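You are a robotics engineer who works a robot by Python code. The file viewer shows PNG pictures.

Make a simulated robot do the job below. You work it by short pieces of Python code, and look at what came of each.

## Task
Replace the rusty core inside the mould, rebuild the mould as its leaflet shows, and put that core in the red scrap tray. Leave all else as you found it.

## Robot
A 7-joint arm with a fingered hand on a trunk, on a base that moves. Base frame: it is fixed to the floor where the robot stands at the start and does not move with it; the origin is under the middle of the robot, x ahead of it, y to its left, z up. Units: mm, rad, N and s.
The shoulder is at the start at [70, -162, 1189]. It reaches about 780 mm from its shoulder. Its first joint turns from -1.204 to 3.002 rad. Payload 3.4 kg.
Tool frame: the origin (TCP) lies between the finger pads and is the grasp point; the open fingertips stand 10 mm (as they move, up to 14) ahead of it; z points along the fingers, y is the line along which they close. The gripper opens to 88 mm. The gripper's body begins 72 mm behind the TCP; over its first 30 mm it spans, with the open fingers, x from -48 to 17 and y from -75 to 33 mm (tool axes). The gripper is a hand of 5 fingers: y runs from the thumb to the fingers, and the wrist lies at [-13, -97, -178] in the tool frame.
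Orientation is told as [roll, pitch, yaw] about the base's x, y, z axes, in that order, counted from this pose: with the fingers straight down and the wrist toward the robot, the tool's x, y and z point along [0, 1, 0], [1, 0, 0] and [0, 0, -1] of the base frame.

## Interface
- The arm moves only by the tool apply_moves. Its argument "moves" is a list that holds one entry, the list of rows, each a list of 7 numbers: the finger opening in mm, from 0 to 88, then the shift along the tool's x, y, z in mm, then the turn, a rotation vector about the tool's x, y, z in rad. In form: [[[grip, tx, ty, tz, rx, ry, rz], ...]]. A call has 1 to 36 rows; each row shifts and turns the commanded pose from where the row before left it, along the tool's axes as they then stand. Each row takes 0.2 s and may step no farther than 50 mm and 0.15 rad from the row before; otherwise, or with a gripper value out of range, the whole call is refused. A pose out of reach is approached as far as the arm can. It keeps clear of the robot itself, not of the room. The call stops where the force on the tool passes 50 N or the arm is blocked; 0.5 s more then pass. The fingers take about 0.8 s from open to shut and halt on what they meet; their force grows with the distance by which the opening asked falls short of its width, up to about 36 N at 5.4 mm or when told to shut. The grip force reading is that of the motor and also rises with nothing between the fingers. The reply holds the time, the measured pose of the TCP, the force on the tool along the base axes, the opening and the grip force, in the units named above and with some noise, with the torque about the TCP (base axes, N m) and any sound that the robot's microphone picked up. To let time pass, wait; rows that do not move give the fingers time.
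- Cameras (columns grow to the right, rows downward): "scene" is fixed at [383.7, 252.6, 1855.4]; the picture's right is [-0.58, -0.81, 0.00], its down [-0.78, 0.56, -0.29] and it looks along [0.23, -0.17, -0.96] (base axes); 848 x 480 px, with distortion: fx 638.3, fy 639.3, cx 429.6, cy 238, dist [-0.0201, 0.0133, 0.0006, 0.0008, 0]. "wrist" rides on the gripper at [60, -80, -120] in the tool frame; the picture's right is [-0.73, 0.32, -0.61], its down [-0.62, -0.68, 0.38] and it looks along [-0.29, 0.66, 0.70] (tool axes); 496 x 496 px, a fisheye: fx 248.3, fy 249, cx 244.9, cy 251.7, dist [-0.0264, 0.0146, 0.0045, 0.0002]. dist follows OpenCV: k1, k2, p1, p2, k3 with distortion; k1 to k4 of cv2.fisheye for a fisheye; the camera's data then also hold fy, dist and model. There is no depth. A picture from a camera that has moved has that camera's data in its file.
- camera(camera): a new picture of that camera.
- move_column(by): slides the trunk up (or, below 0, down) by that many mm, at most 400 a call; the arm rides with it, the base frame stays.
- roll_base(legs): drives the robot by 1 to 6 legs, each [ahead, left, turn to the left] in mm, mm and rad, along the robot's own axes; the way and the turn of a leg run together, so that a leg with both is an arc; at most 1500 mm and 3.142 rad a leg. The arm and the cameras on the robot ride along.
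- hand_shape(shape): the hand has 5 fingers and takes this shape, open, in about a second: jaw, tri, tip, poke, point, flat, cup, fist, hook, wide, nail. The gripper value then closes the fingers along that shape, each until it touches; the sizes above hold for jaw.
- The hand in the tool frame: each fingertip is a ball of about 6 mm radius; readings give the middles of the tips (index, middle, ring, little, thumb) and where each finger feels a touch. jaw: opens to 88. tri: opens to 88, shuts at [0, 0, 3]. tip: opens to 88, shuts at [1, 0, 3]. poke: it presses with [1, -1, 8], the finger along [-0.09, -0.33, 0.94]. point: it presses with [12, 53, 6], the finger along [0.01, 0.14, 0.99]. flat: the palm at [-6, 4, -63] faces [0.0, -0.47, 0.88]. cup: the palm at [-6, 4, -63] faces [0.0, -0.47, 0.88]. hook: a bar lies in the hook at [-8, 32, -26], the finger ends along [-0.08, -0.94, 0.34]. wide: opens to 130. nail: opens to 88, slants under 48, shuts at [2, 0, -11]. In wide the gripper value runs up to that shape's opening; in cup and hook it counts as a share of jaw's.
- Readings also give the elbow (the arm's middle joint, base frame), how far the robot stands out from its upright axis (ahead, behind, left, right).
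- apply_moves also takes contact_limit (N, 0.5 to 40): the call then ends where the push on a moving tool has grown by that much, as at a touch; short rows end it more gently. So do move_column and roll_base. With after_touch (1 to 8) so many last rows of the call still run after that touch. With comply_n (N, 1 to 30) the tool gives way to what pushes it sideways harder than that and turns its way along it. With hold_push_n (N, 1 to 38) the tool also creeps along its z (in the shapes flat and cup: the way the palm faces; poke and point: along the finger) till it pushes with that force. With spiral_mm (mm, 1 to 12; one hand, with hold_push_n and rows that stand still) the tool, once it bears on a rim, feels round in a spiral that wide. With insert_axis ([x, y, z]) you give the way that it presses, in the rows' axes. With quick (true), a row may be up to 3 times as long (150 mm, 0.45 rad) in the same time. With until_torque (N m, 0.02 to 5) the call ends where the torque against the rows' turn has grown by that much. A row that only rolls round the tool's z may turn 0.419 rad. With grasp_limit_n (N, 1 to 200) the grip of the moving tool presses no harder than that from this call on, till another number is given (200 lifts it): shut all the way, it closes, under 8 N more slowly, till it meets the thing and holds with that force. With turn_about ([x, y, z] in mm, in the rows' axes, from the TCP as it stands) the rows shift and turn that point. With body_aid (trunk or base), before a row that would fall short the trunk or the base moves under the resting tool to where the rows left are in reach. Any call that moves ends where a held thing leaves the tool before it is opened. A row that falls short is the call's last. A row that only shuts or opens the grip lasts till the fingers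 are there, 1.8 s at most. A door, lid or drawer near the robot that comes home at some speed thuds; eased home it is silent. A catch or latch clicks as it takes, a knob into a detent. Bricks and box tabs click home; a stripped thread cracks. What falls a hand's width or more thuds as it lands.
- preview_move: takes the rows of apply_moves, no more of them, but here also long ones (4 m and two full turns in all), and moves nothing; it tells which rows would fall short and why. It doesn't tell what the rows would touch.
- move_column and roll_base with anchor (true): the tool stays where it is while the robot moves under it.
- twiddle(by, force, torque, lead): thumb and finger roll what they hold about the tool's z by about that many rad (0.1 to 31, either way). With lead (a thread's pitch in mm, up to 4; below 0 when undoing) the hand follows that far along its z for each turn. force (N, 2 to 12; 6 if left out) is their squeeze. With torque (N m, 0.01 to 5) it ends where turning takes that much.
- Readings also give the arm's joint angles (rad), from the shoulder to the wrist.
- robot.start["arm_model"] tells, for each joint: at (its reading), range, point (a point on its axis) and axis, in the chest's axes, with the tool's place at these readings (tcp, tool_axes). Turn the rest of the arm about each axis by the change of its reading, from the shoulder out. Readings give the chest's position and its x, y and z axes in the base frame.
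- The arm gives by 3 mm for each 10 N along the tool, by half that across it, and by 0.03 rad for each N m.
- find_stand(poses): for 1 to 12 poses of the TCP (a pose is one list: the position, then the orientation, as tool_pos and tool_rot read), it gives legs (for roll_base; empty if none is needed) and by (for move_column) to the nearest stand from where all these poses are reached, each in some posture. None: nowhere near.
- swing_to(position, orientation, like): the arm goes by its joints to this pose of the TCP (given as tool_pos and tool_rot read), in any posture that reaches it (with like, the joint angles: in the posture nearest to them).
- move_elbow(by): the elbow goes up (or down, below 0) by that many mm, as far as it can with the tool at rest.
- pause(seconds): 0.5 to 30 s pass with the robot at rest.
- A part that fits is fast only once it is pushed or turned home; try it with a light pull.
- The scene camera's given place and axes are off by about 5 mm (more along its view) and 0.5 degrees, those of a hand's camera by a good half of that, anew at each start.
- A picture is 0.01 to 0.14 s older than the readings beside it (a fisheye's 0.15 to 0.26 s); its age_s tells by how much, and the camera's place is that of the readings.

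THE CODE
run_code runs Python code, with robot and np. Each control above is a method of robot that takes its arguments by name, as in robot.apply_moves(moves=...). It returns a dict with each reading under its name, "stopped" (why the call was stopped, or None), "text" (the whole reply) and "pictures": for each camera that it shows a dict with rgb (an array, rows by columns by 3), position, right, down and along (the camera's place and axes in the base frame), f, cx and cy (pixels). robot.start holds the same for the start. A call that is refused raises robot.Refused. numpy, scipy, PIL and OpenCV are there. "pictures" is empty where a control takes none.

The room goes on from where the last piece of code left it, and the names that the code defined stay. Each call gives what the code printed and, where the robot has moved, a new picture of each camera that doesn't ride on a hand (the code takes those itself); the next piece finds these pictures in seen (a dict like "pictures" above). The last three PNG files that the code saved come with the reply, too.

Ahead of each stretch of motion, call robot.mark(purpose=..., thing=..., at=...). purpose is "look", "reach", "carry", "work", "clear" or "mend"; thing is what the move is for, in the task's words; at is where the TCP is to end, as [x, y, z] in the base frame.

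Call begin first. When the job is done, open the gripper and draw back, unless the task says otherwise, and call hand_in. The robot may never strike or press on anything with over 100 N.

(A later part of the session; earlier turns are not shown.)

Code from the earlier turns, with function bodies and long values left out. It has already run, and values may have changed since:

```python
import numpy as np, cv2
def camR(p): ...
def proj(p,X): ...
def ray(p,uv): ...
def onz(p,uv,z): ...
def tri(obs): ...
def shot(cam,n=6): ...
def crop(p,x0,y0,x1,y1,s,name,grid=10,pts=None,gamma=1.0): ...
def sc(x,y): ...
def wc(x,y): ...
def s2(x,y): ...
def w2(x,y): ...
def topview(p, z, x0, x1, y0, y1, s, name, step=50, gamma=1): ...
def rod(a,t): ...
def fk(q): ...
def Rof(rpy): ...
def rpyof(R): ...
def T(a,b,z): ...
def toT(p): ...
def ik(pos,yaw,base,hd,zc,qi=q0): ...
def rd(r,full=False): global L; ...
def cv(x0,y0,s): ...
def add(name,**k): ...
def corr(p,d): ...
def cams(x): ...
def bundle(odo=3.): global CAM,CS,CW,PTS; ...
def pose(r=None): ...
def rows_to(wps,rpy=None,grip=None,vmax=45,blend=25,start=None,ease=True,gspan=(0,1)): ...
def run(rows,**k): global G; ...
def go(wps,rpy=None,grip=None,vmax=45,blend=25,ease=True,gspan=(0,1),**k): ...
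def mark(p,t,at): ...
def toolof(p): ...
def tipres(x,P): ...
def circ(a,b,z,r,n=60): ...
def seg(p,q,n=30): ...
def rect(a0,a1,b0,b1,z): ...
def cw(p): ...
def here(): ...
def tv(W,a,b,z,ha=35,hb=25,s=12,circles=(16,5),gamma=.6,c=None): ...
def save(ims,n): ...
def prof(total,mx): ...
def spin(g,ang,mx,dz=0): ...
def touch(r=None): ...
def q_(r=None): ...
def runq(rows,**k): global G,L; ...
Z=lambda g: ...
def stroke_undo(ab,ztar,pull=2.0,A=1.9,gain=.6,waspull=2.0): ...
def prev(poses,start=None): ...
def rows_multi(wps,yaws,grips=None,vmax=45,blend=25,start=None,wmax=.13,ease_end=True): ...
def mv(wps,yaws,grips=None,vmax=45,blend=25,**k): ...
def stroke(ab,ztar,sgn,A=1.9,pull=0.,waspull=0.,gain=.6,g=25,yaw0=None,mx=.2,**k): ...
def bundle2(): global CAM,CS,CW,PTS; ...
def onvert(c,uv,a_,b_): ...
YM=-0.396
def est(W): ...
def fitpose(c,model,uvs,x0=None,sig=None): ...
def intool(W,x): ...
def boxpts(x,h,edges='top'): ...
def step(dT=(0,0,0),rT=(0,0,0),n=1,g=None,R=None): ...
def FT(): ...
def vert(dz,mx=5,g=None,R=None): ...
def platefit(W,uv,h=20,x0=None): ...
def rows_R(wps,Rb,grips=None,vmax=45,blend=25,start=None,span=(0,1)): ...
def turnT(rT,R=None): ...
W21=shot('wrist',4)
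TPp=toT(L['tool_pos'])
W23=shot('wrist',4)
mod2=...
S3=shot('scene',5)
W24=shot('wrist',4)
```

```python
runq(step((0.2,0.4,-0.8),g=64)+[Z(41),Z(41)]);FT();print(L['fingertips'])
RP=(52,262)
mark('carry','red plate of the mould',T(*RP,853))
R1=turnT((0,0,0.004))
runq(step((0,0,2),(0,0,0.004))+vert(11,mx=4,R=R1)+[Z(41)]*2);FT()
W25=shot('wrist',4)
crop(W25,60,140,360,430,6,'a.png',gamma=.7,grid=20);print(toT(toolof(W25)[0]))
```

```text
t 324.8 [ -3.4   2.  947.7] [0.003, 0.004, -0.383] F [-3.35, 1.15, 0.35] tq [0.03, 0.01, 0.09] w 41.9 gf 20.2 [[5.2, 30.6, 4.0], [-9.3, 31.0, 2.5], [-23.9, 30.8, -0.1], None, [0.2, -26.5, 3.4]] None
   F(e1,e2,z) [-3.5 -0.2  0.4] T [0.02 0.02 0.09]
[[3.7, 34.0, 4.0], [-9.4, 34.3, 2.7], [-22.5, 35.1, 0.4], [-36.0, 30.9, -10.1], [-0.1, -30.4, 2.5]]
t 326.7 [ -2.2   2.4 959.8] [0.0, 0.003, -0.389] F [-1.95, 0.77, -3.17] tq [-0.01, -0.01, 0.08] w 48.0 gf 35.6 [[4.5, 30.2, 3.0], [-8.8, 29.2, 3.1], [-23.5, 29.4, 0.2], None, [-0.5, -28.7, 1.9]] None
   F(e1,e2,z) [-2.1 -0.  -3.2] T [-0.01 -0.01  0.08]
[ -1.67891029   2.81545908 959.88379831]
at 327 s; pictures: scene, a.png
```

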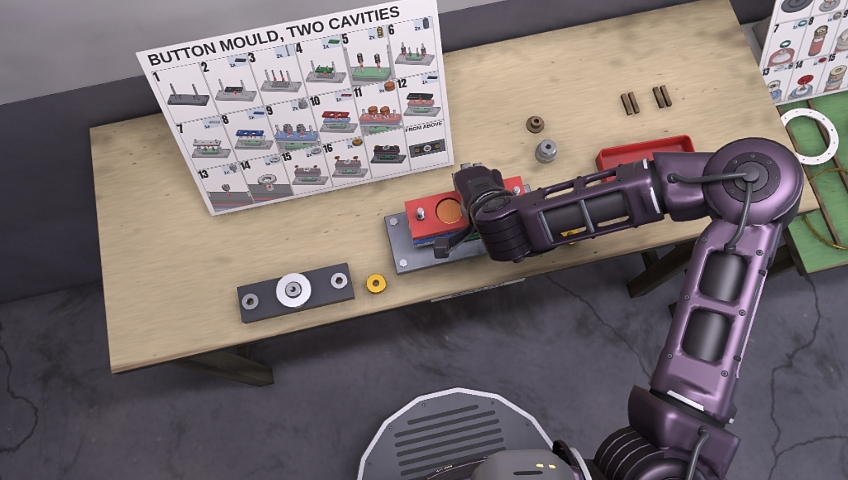

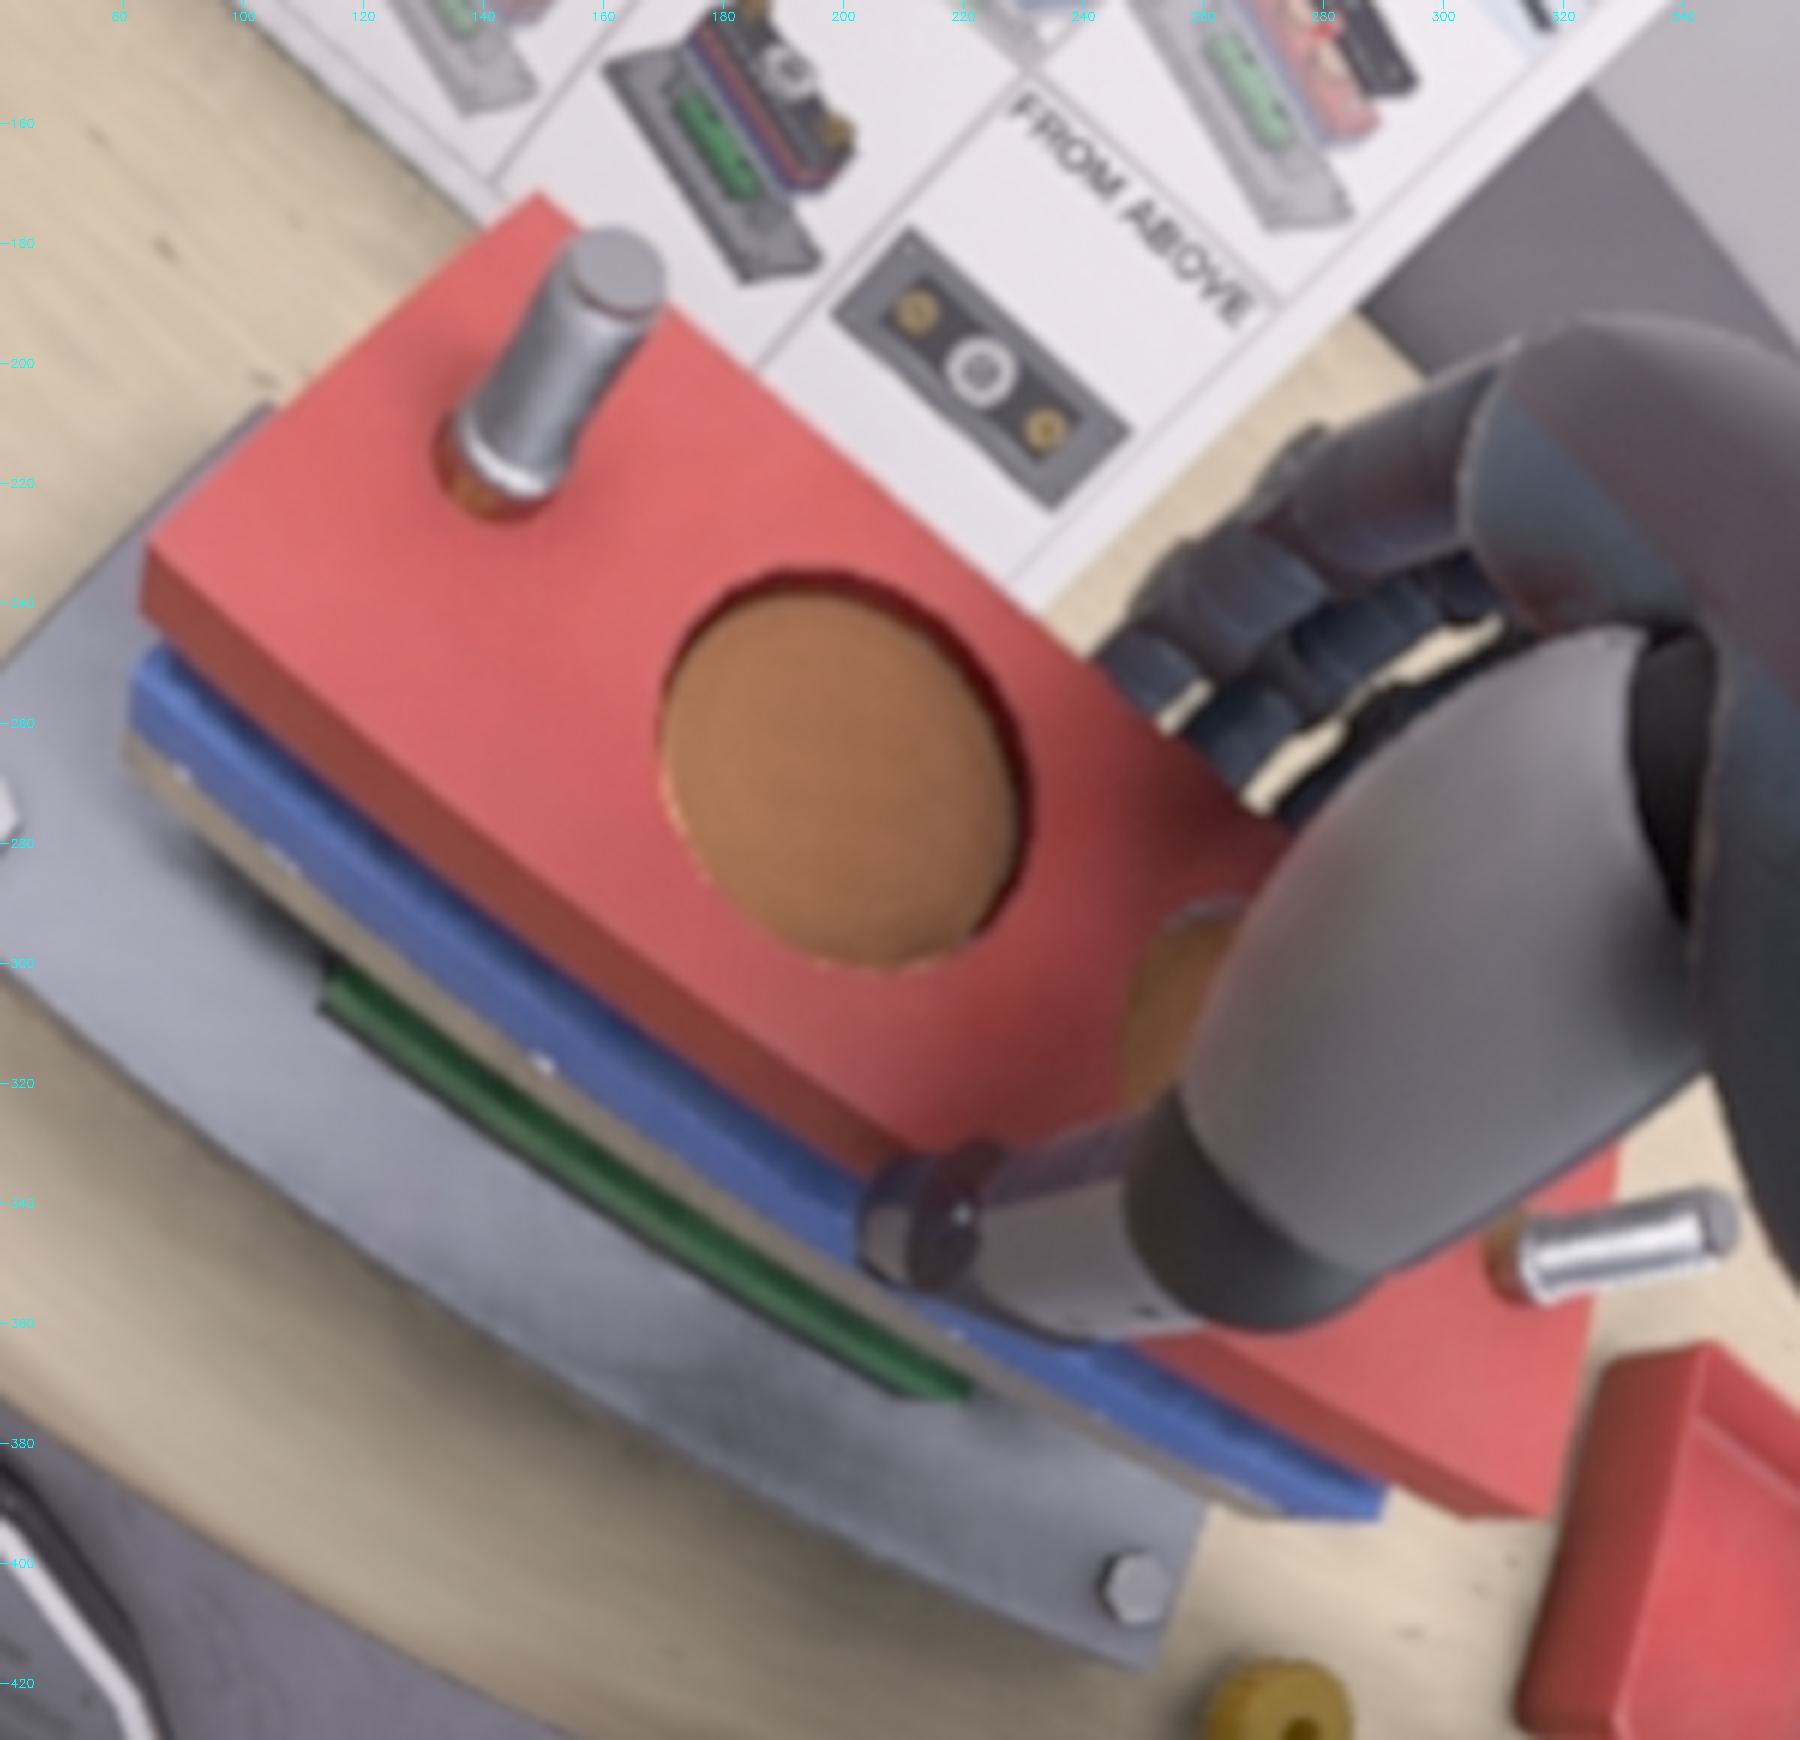

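```python
R1=turnT((0,0,0.008))
runq(step((-0.7,0,3),(0,0,0.008))+vert(55,mx=8,R=R1));FT()
W26=shot('wrist',3)
crop(W26,60,140,360,430,5,'a.png',gamma=.7,grid=20);
```

```text
t 329.1 [  -2.5    1.7 1018.1] [0.002, 0.003, -0.378] F [-0.4, 0.5, -3.1] tq [0.0, 0.05, 0.0] w 48.1 gf 36.0 [[5.4, 30.5, 2.8], [-9.0, 30.3, 2.9], [-23.3, 31.2, -0.1], None, [-0.1, -28.1, 3.0]] None
   F(e1,e2,z) [-0.6  0.3 -3.1] T [-0.02  0.05  0.  ]
at 329 s; pictures: scene, a.png
```

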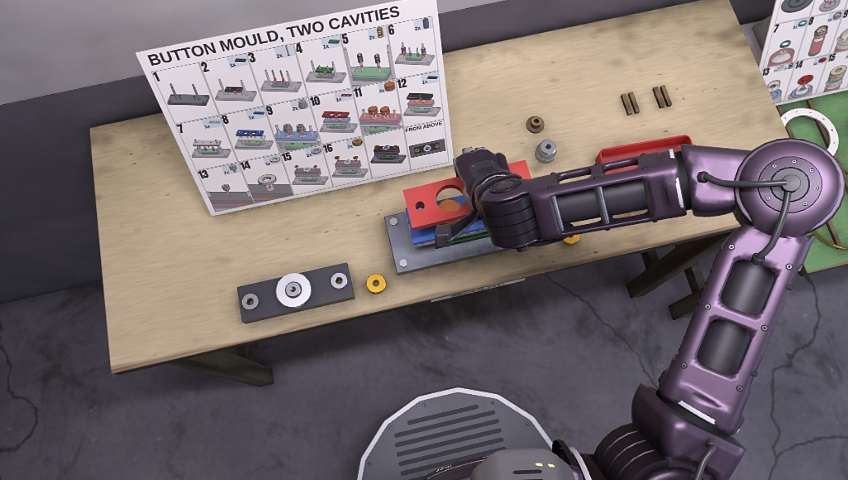

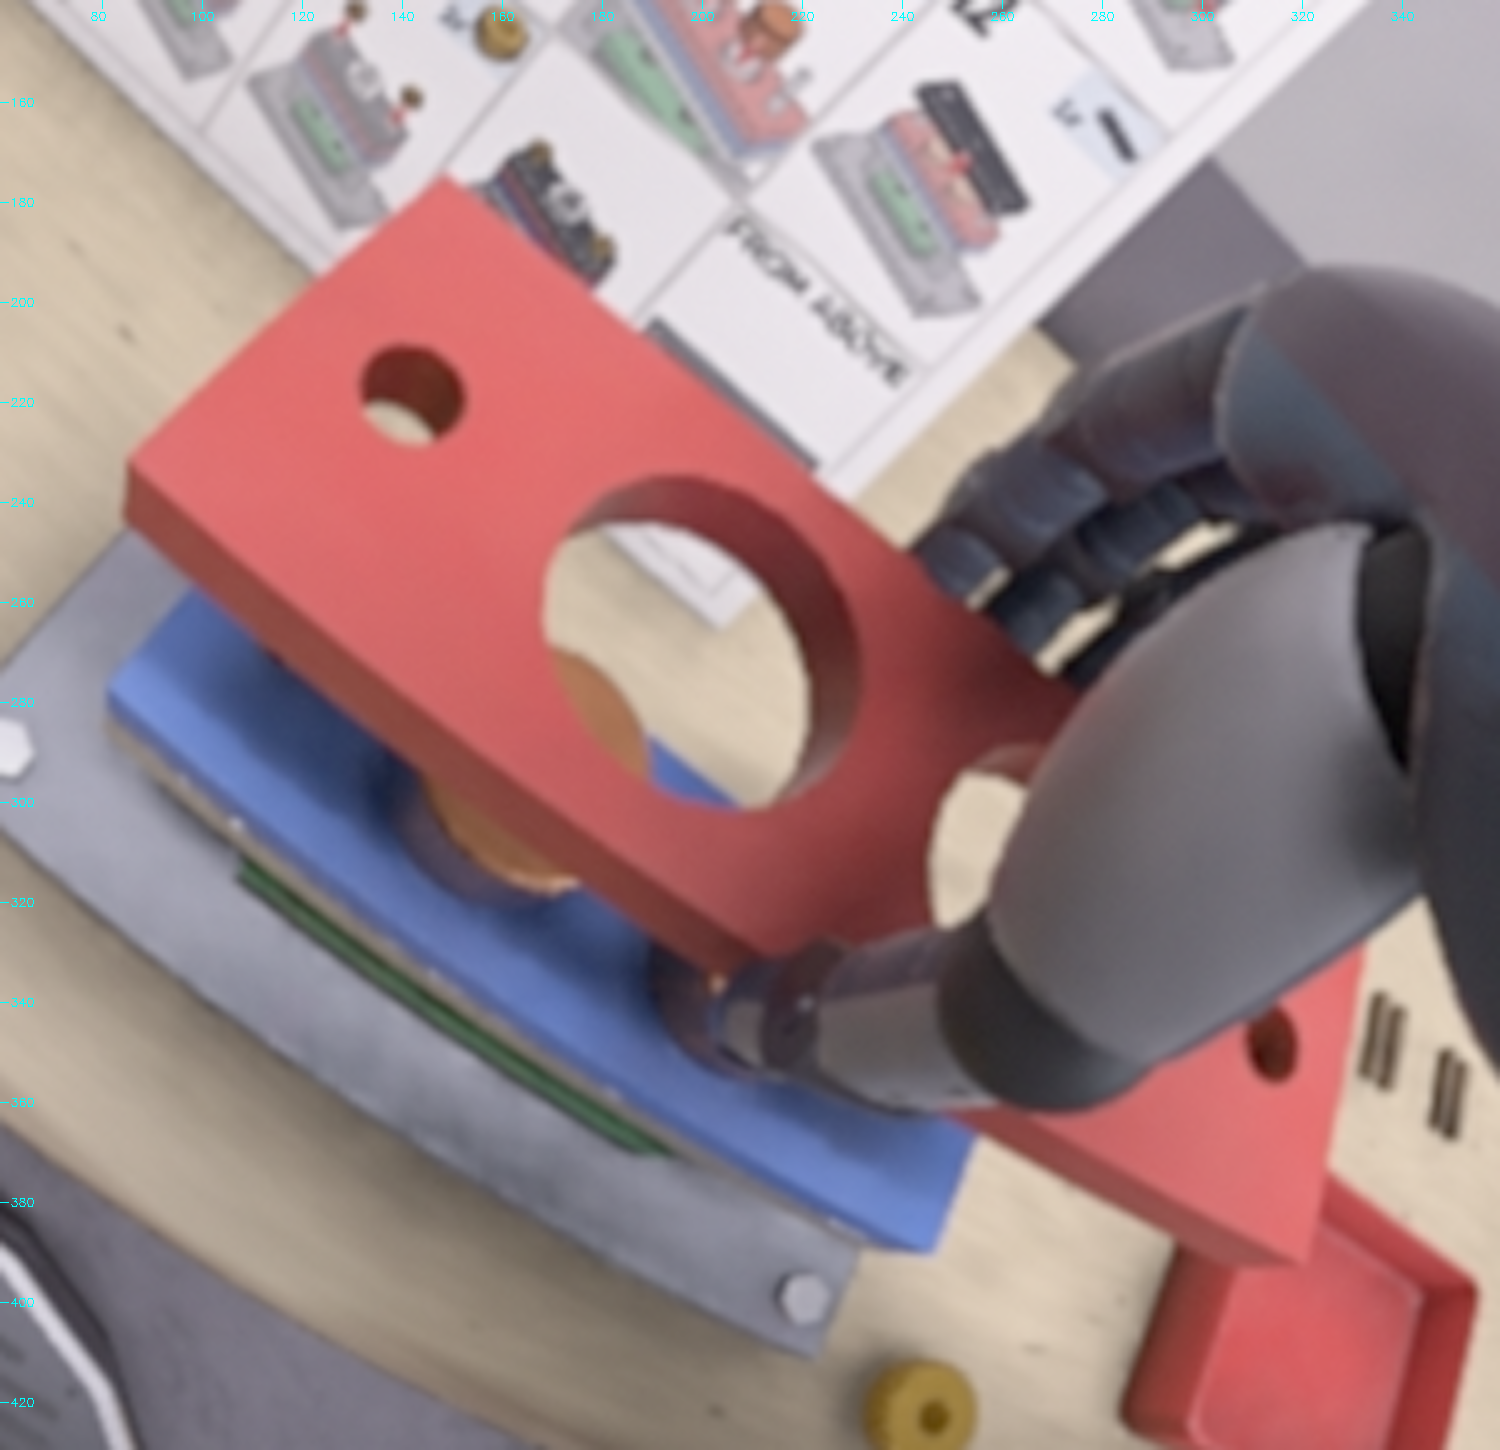

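```python
runq(rows_R([T(*RP,1022),T(*RP,862)],turnT((0,0,-0.005)),vmax=42,blend=65))
runq(step((0,0,-15),n=5),contact_limit=3.5);FT()
W27=shot('wrist',3)
crop(W27,60,140,360,430,4,'a.png',gamma=.7,grid=20);
```

```text
t 332.8 [ 51.4 262.6 864.7] [0.002, 0.003, -0.38] F [-0.7, 0.4, -2.3] tq [0.03, -0.02, -0.03] w 46.9 gf 36.3 [[5.6, 30.2, 2.6], [-9.2, 29.5, 2.5], [-23.2, 30.4, 0.4], None, [-0.4, -27.6, 3.6]] None
t 334.5 [ 54.  262.  854.6] [0.002, 0.003, -0.378] F [-0.9, -0.6, -0.6] tq [0.02, 0.0, 0.01] w 40.4 gf 35.6 [[5.7, 29.7, 3.3], [-8.9, 29.9, 1.9], [-23.6, 29.3, 0.3], None, [0.1, -28.2, 3.1]] stopped in row 5: the force on the tool changed by as much as was asked; the commanded pose now lies on the row's line, as far along as the tool got
   F(e1,e2,z) [-0.6 -0.9 -0.6] T [0.02 0.01 0.01]
at 334 s; pictures: scene, a.png
```

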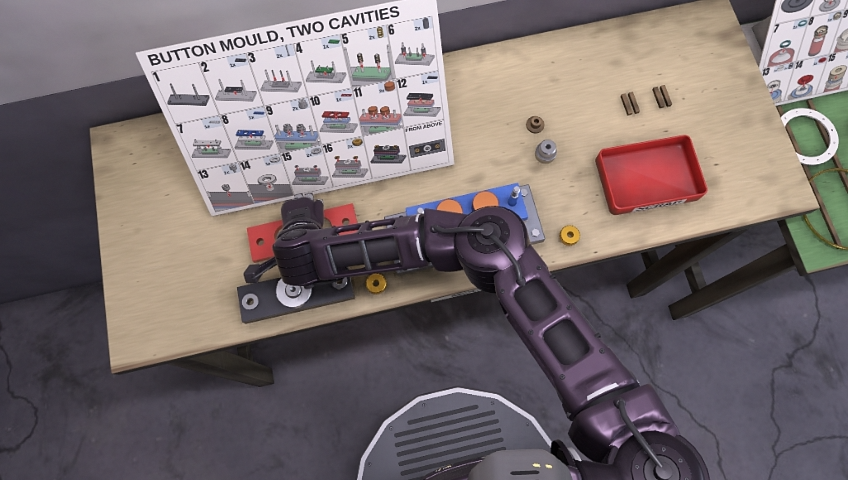

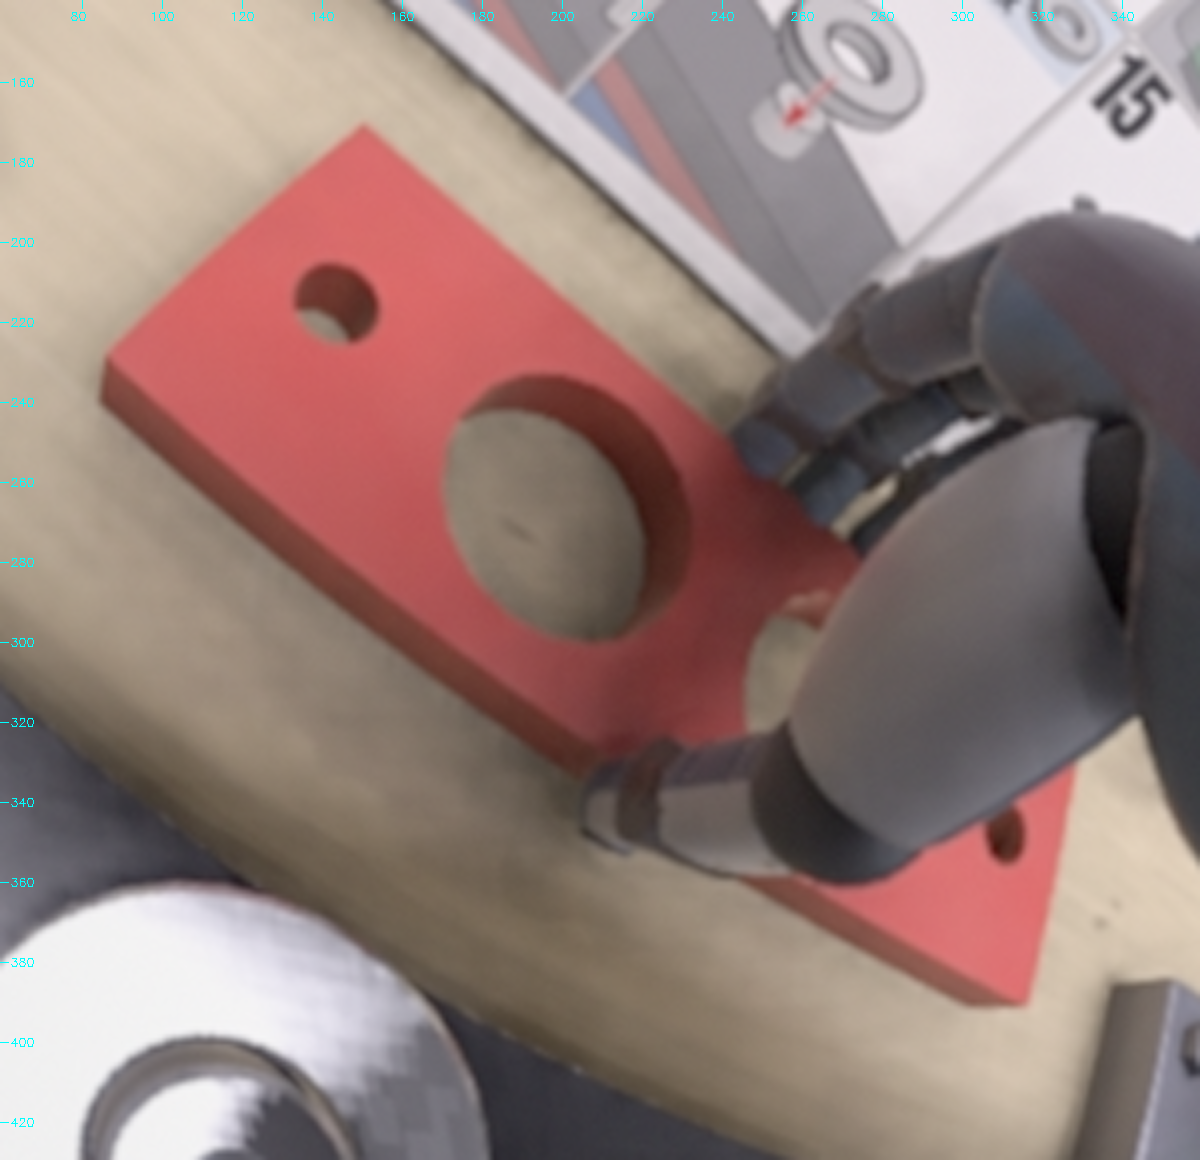

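```python
RPp=toT(L['tool_pos']);RProt=L['tool_rot']
mark('clear','red plate of the mould',T(RPp[0],RPp[1],900))
runq([Z(74),Z(74)])
W28=shot('wrist',4)
IL=(-1.9,30.5);YI=-0.1
mark('reach','left cavity insert',T(*IL,951))
runq(rows_R([T(RPp[0],RPp[1],1025),T(IL[0],IL[1]+2,1025),T(IL[0],IL[1]+2,985)],Rof([0,0,YI]),grips=[74,60,58],blend=[90,25],span=(.25,.85))+[Z(58)]*3)
W29=shot('wrist',4)
mod3=list(boxpts(np.array([-1.9,2.3,936,0,0,-.003]),14))+circ(-1.6,74.6,992.8,4)+circ(-1.9,-69.7,992.8,4)+circ(-1.9,30.5,959.5,20)+circ(-1.9,30.5,936,20)+circ(-1.9,-26,959.5,20)
crop(W29,90,190,360,440,6,'a.png',gamma=.7,grid=20,pts=proj(cw(W29),mod3));print(toT(toolof(W29)[0]))
```

```text
t 336.0 [ 54.  262.  854.9] [0.002, 0.003, -0.38] F [-0.2, 0.13, -0.27] tq [-0.03, 0.0, -0.03] w 76.2 gf 0.0 None None
t 339.7 [ -4.3  33.9 980.9] [0.001, 0.005, -0.104] F [0.19, -0.02, 0.0] tq [-0.01, 0.01, -0.04] w 56.5 gf 0.1 None None
[ -4.62443405  32.56081725 981.98825103]
at 340 s; pictures: scene, a.png
```

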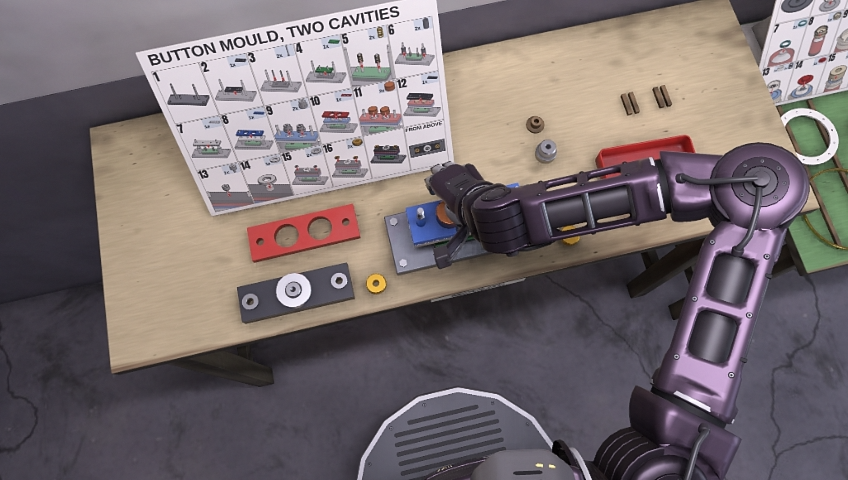

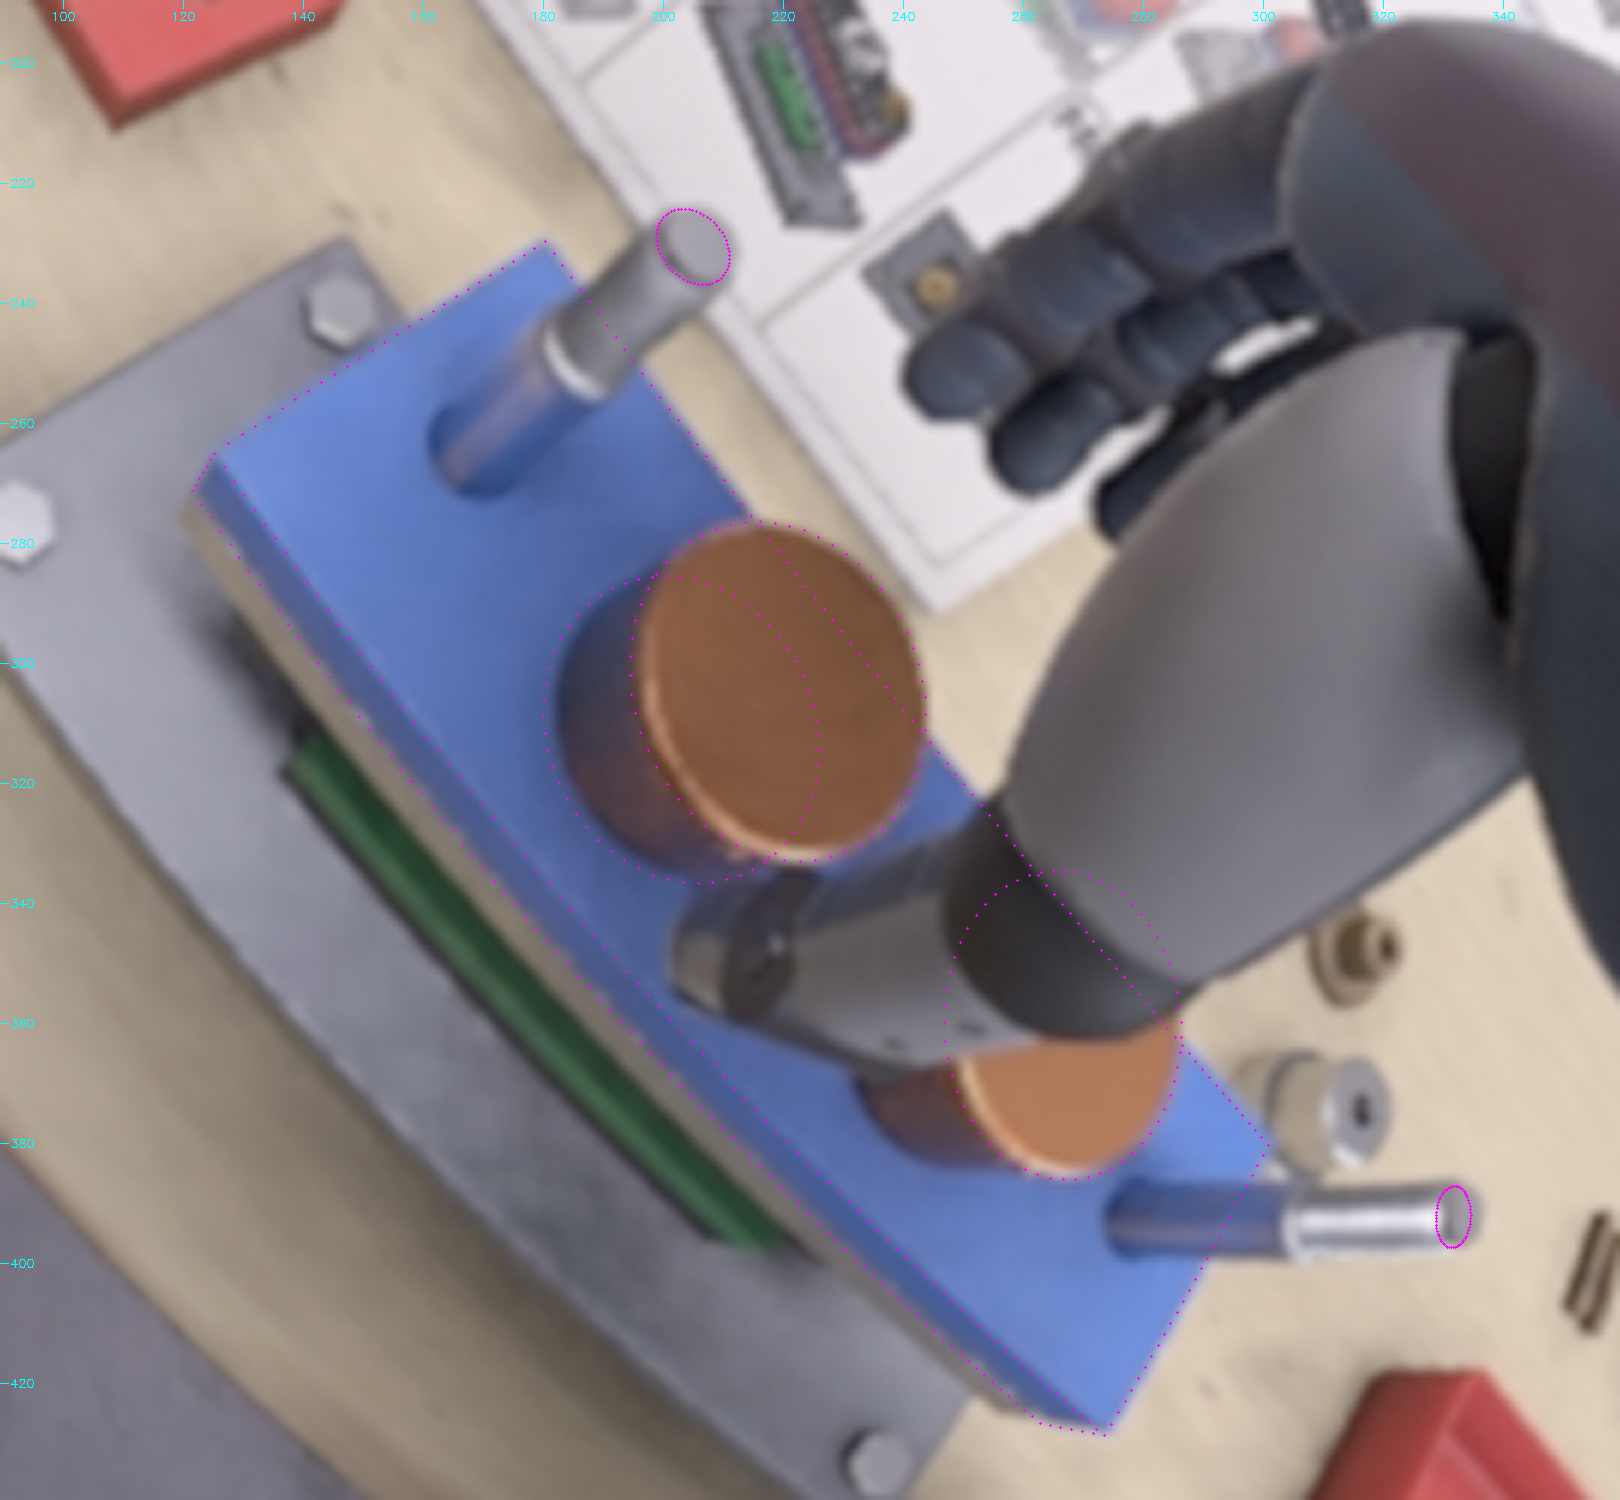

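```python
runq(step((2.3,-1.0,-5),g=56)+vert(-23.5,mx=10,g=54)+[Z(28),Z(28)],grasp_limit_n=12);FT()
W30=shot('wrist',4)
crop(W30,150,200,330,390,6,'a.png',gamma=.7,grid=20,pts=proj(cw(W30),mod3));print(toT(toolof(W30)[0]))
```

```text
t 342.3 [ -1.9  32.5 954.8] [0.001, 0.005, -0.104] F [-0.23, 0.19, -0.32] tq [0.06, 0.04, -0.02] w 33.8 gf 12.5 [[4.6, 20.4, 2.8], [-9.1, 21.2, 2.7], None, None, [0.1, -17.2, 2.2]] None
   F(e1,e2,z) [-0.3  0.1 -0.3] T [ 0.04  0.06 -0.02]
[ -2.30548935  33.49415493 955.2247606 ]
at 342 s; pictures: scene, a.png
```

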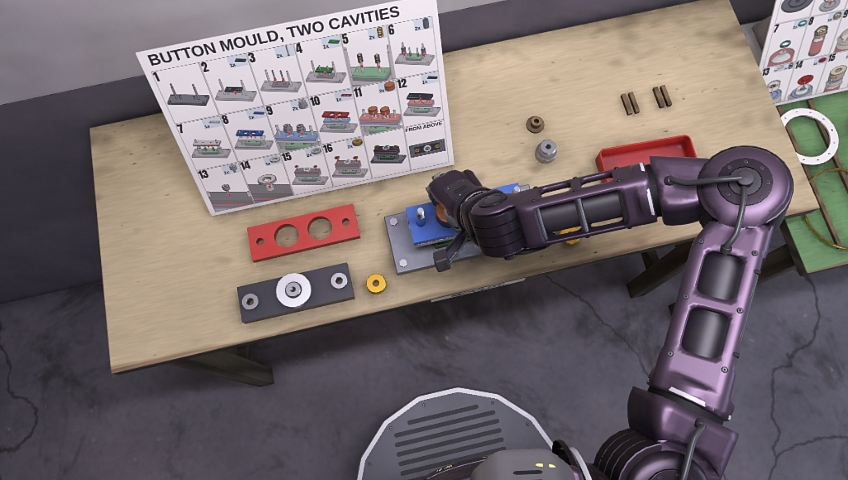

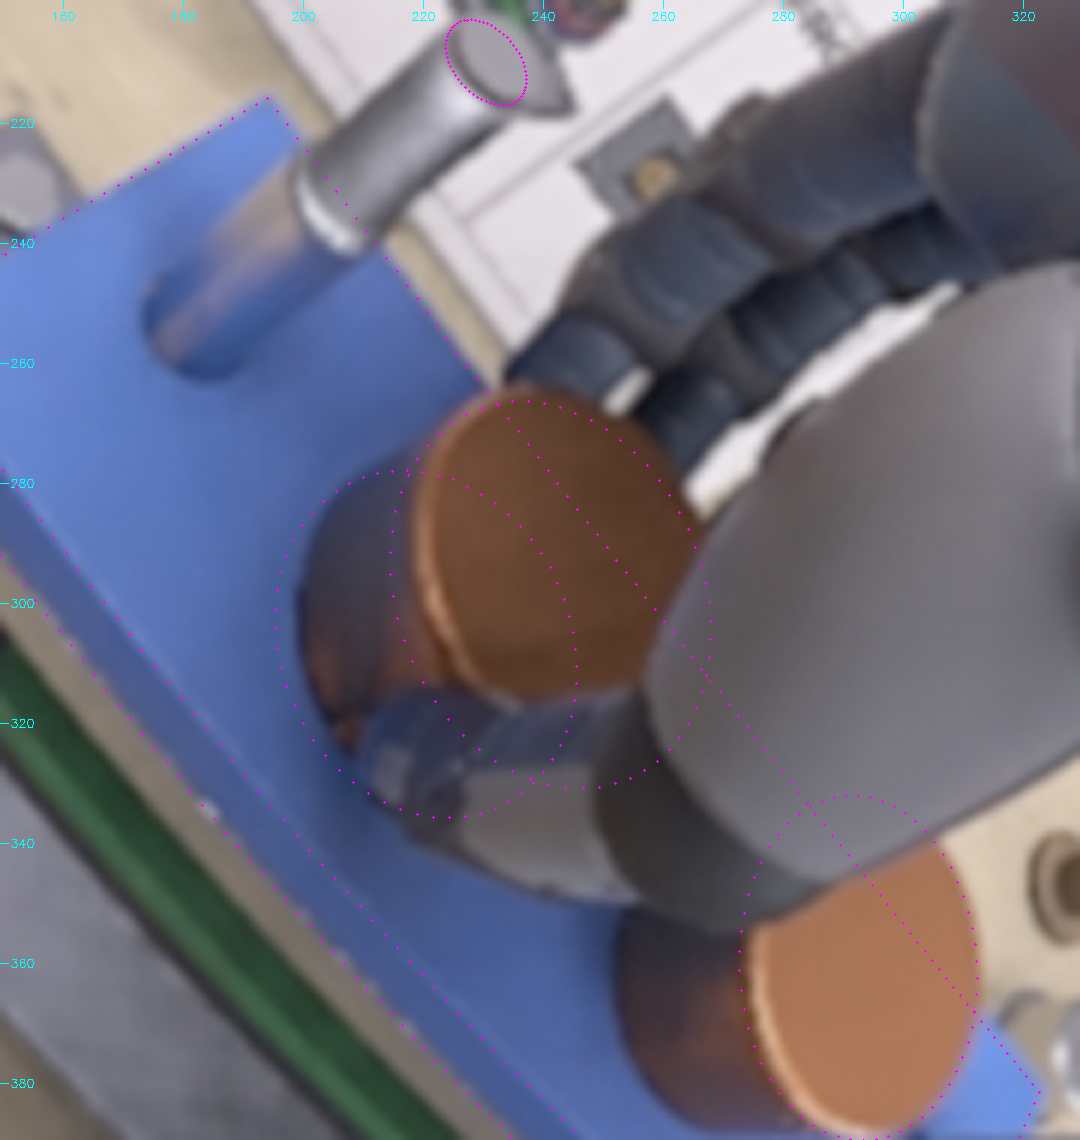

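```python
mark('carry','left cavity insert',T(-2,32,980))
runq(vert(24,mx=7)+[Z(28)]);FT()
W31=shot('wrist',4)
crop(W31,150,200,330,390,6,'a.png',gamma=.7,grid=20);print(toT(toolof(W31)[0]))
S=shot('scene',4);crop(S,400,170,520,260,8,'b.png');
```

```text
t 343.6 [ -2.4  33.8 979.6] [0.001, 0.005, -0.104] F [0.4, 0.5, -1.3] tq [0.02, 0.01, 0.0] w 32.9 gf 12.1 [[2.1, 19.1, 3.7], [-8.9, 20.1, 3.1], None, None, [0.0, -18.2, 1.7]] None
   F(e1,e2,z) [ 0.2  0.6 -1.3] T [0.01 0.02 0.  ]
[ -3.20454843  32.90366272 979.81246496]
at 344 s; pictures: scene, a.png, b.png
```

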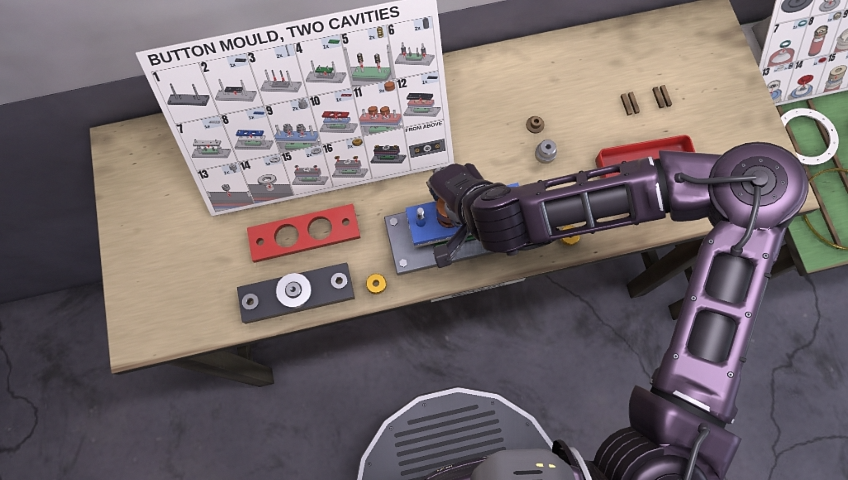

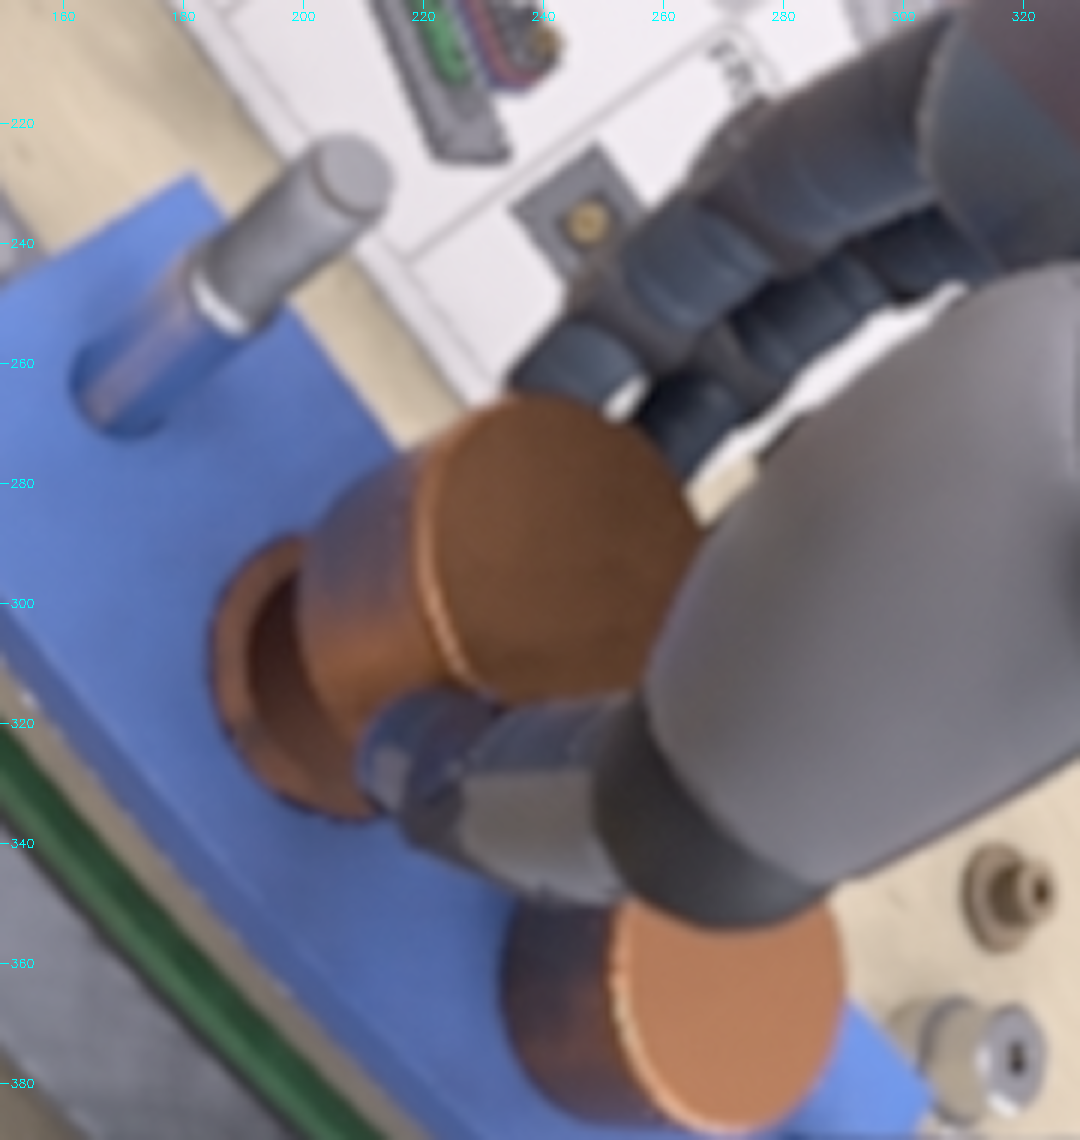

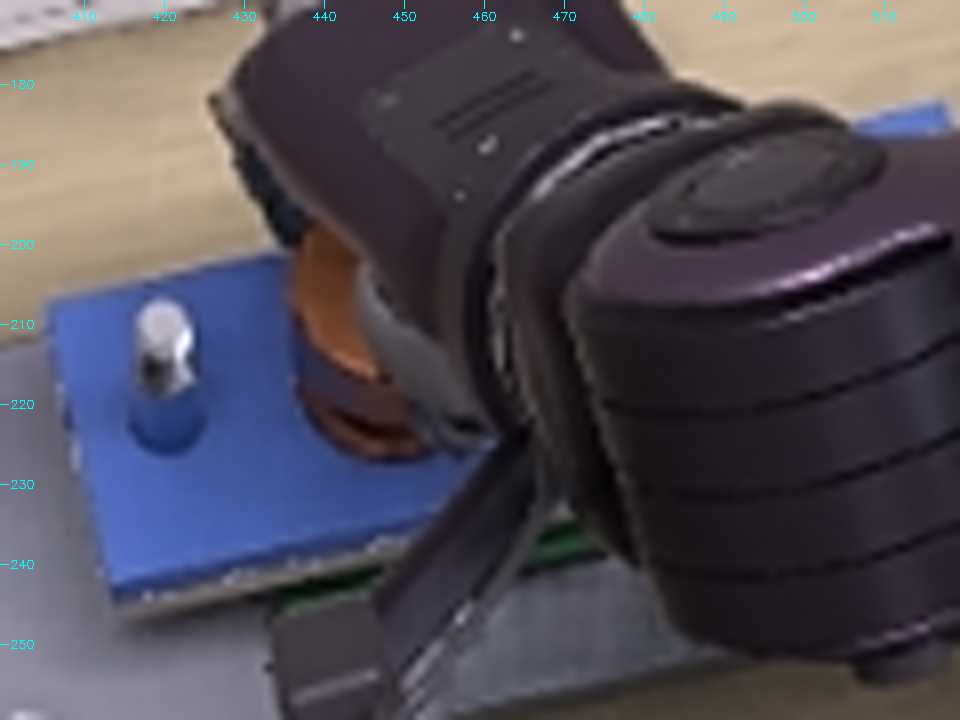

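```python
IP=(14,-170)
mark('carry','left cavity insert',T(*IP,861))
runq(rows_R([T(-2.4,33,1035),T(*IP,1035),T(*IP,871)],Rof([0,0,-.42]),vmax=42,blend=[25,60],span=(.15,.7)))
runq(step((0,0,-15),n=5),contact_limit=2.5);FT()
W32=shot('wrist',4);S4=shot('scene',8)
crop(S4,380,130,600,270,8,'a.png');crop(W32,0,0,496,496,2,'b.png',grid=50);
```

```text
t 346.4 [  14.1 -173.5  869.2] [-0.001, -0.005, -0.416] F [0.9, 0.4, -1.3] tq [-0.02, -0.03, -0.02] w 32.2 gf 12.1 [[3.0, 19.6, 3.0], [-9.2, 20.1, 3.0], [-19.0, 14.1, 1.6], None, [-0.3, -17.8, 2.8]] None
t 348.0 [  15.8 -172.6  859.7] [-0.001, -0.008, -0.414] F [-0.5, -1.3, -0.7] tq [0.0, 0.0, -0.01] w 32.0 gf 11.8 [[3.3, 18.8, 3.0], [-8.9, 19.7, 3.4], [-19.6, 14.2, 0.6], None, [0.6, -17.4, 1.9]] stopped in row 5: the force on the tool changed by as much as was asked; the commanded pose now lies on the row's line, as far along as the tool got
   F(e1,e2,z) [ 0.  -1.4 -0.7] T [ 0.    0.   -0.01]
at 348 s; pictures: scene, a.png, b.png
```

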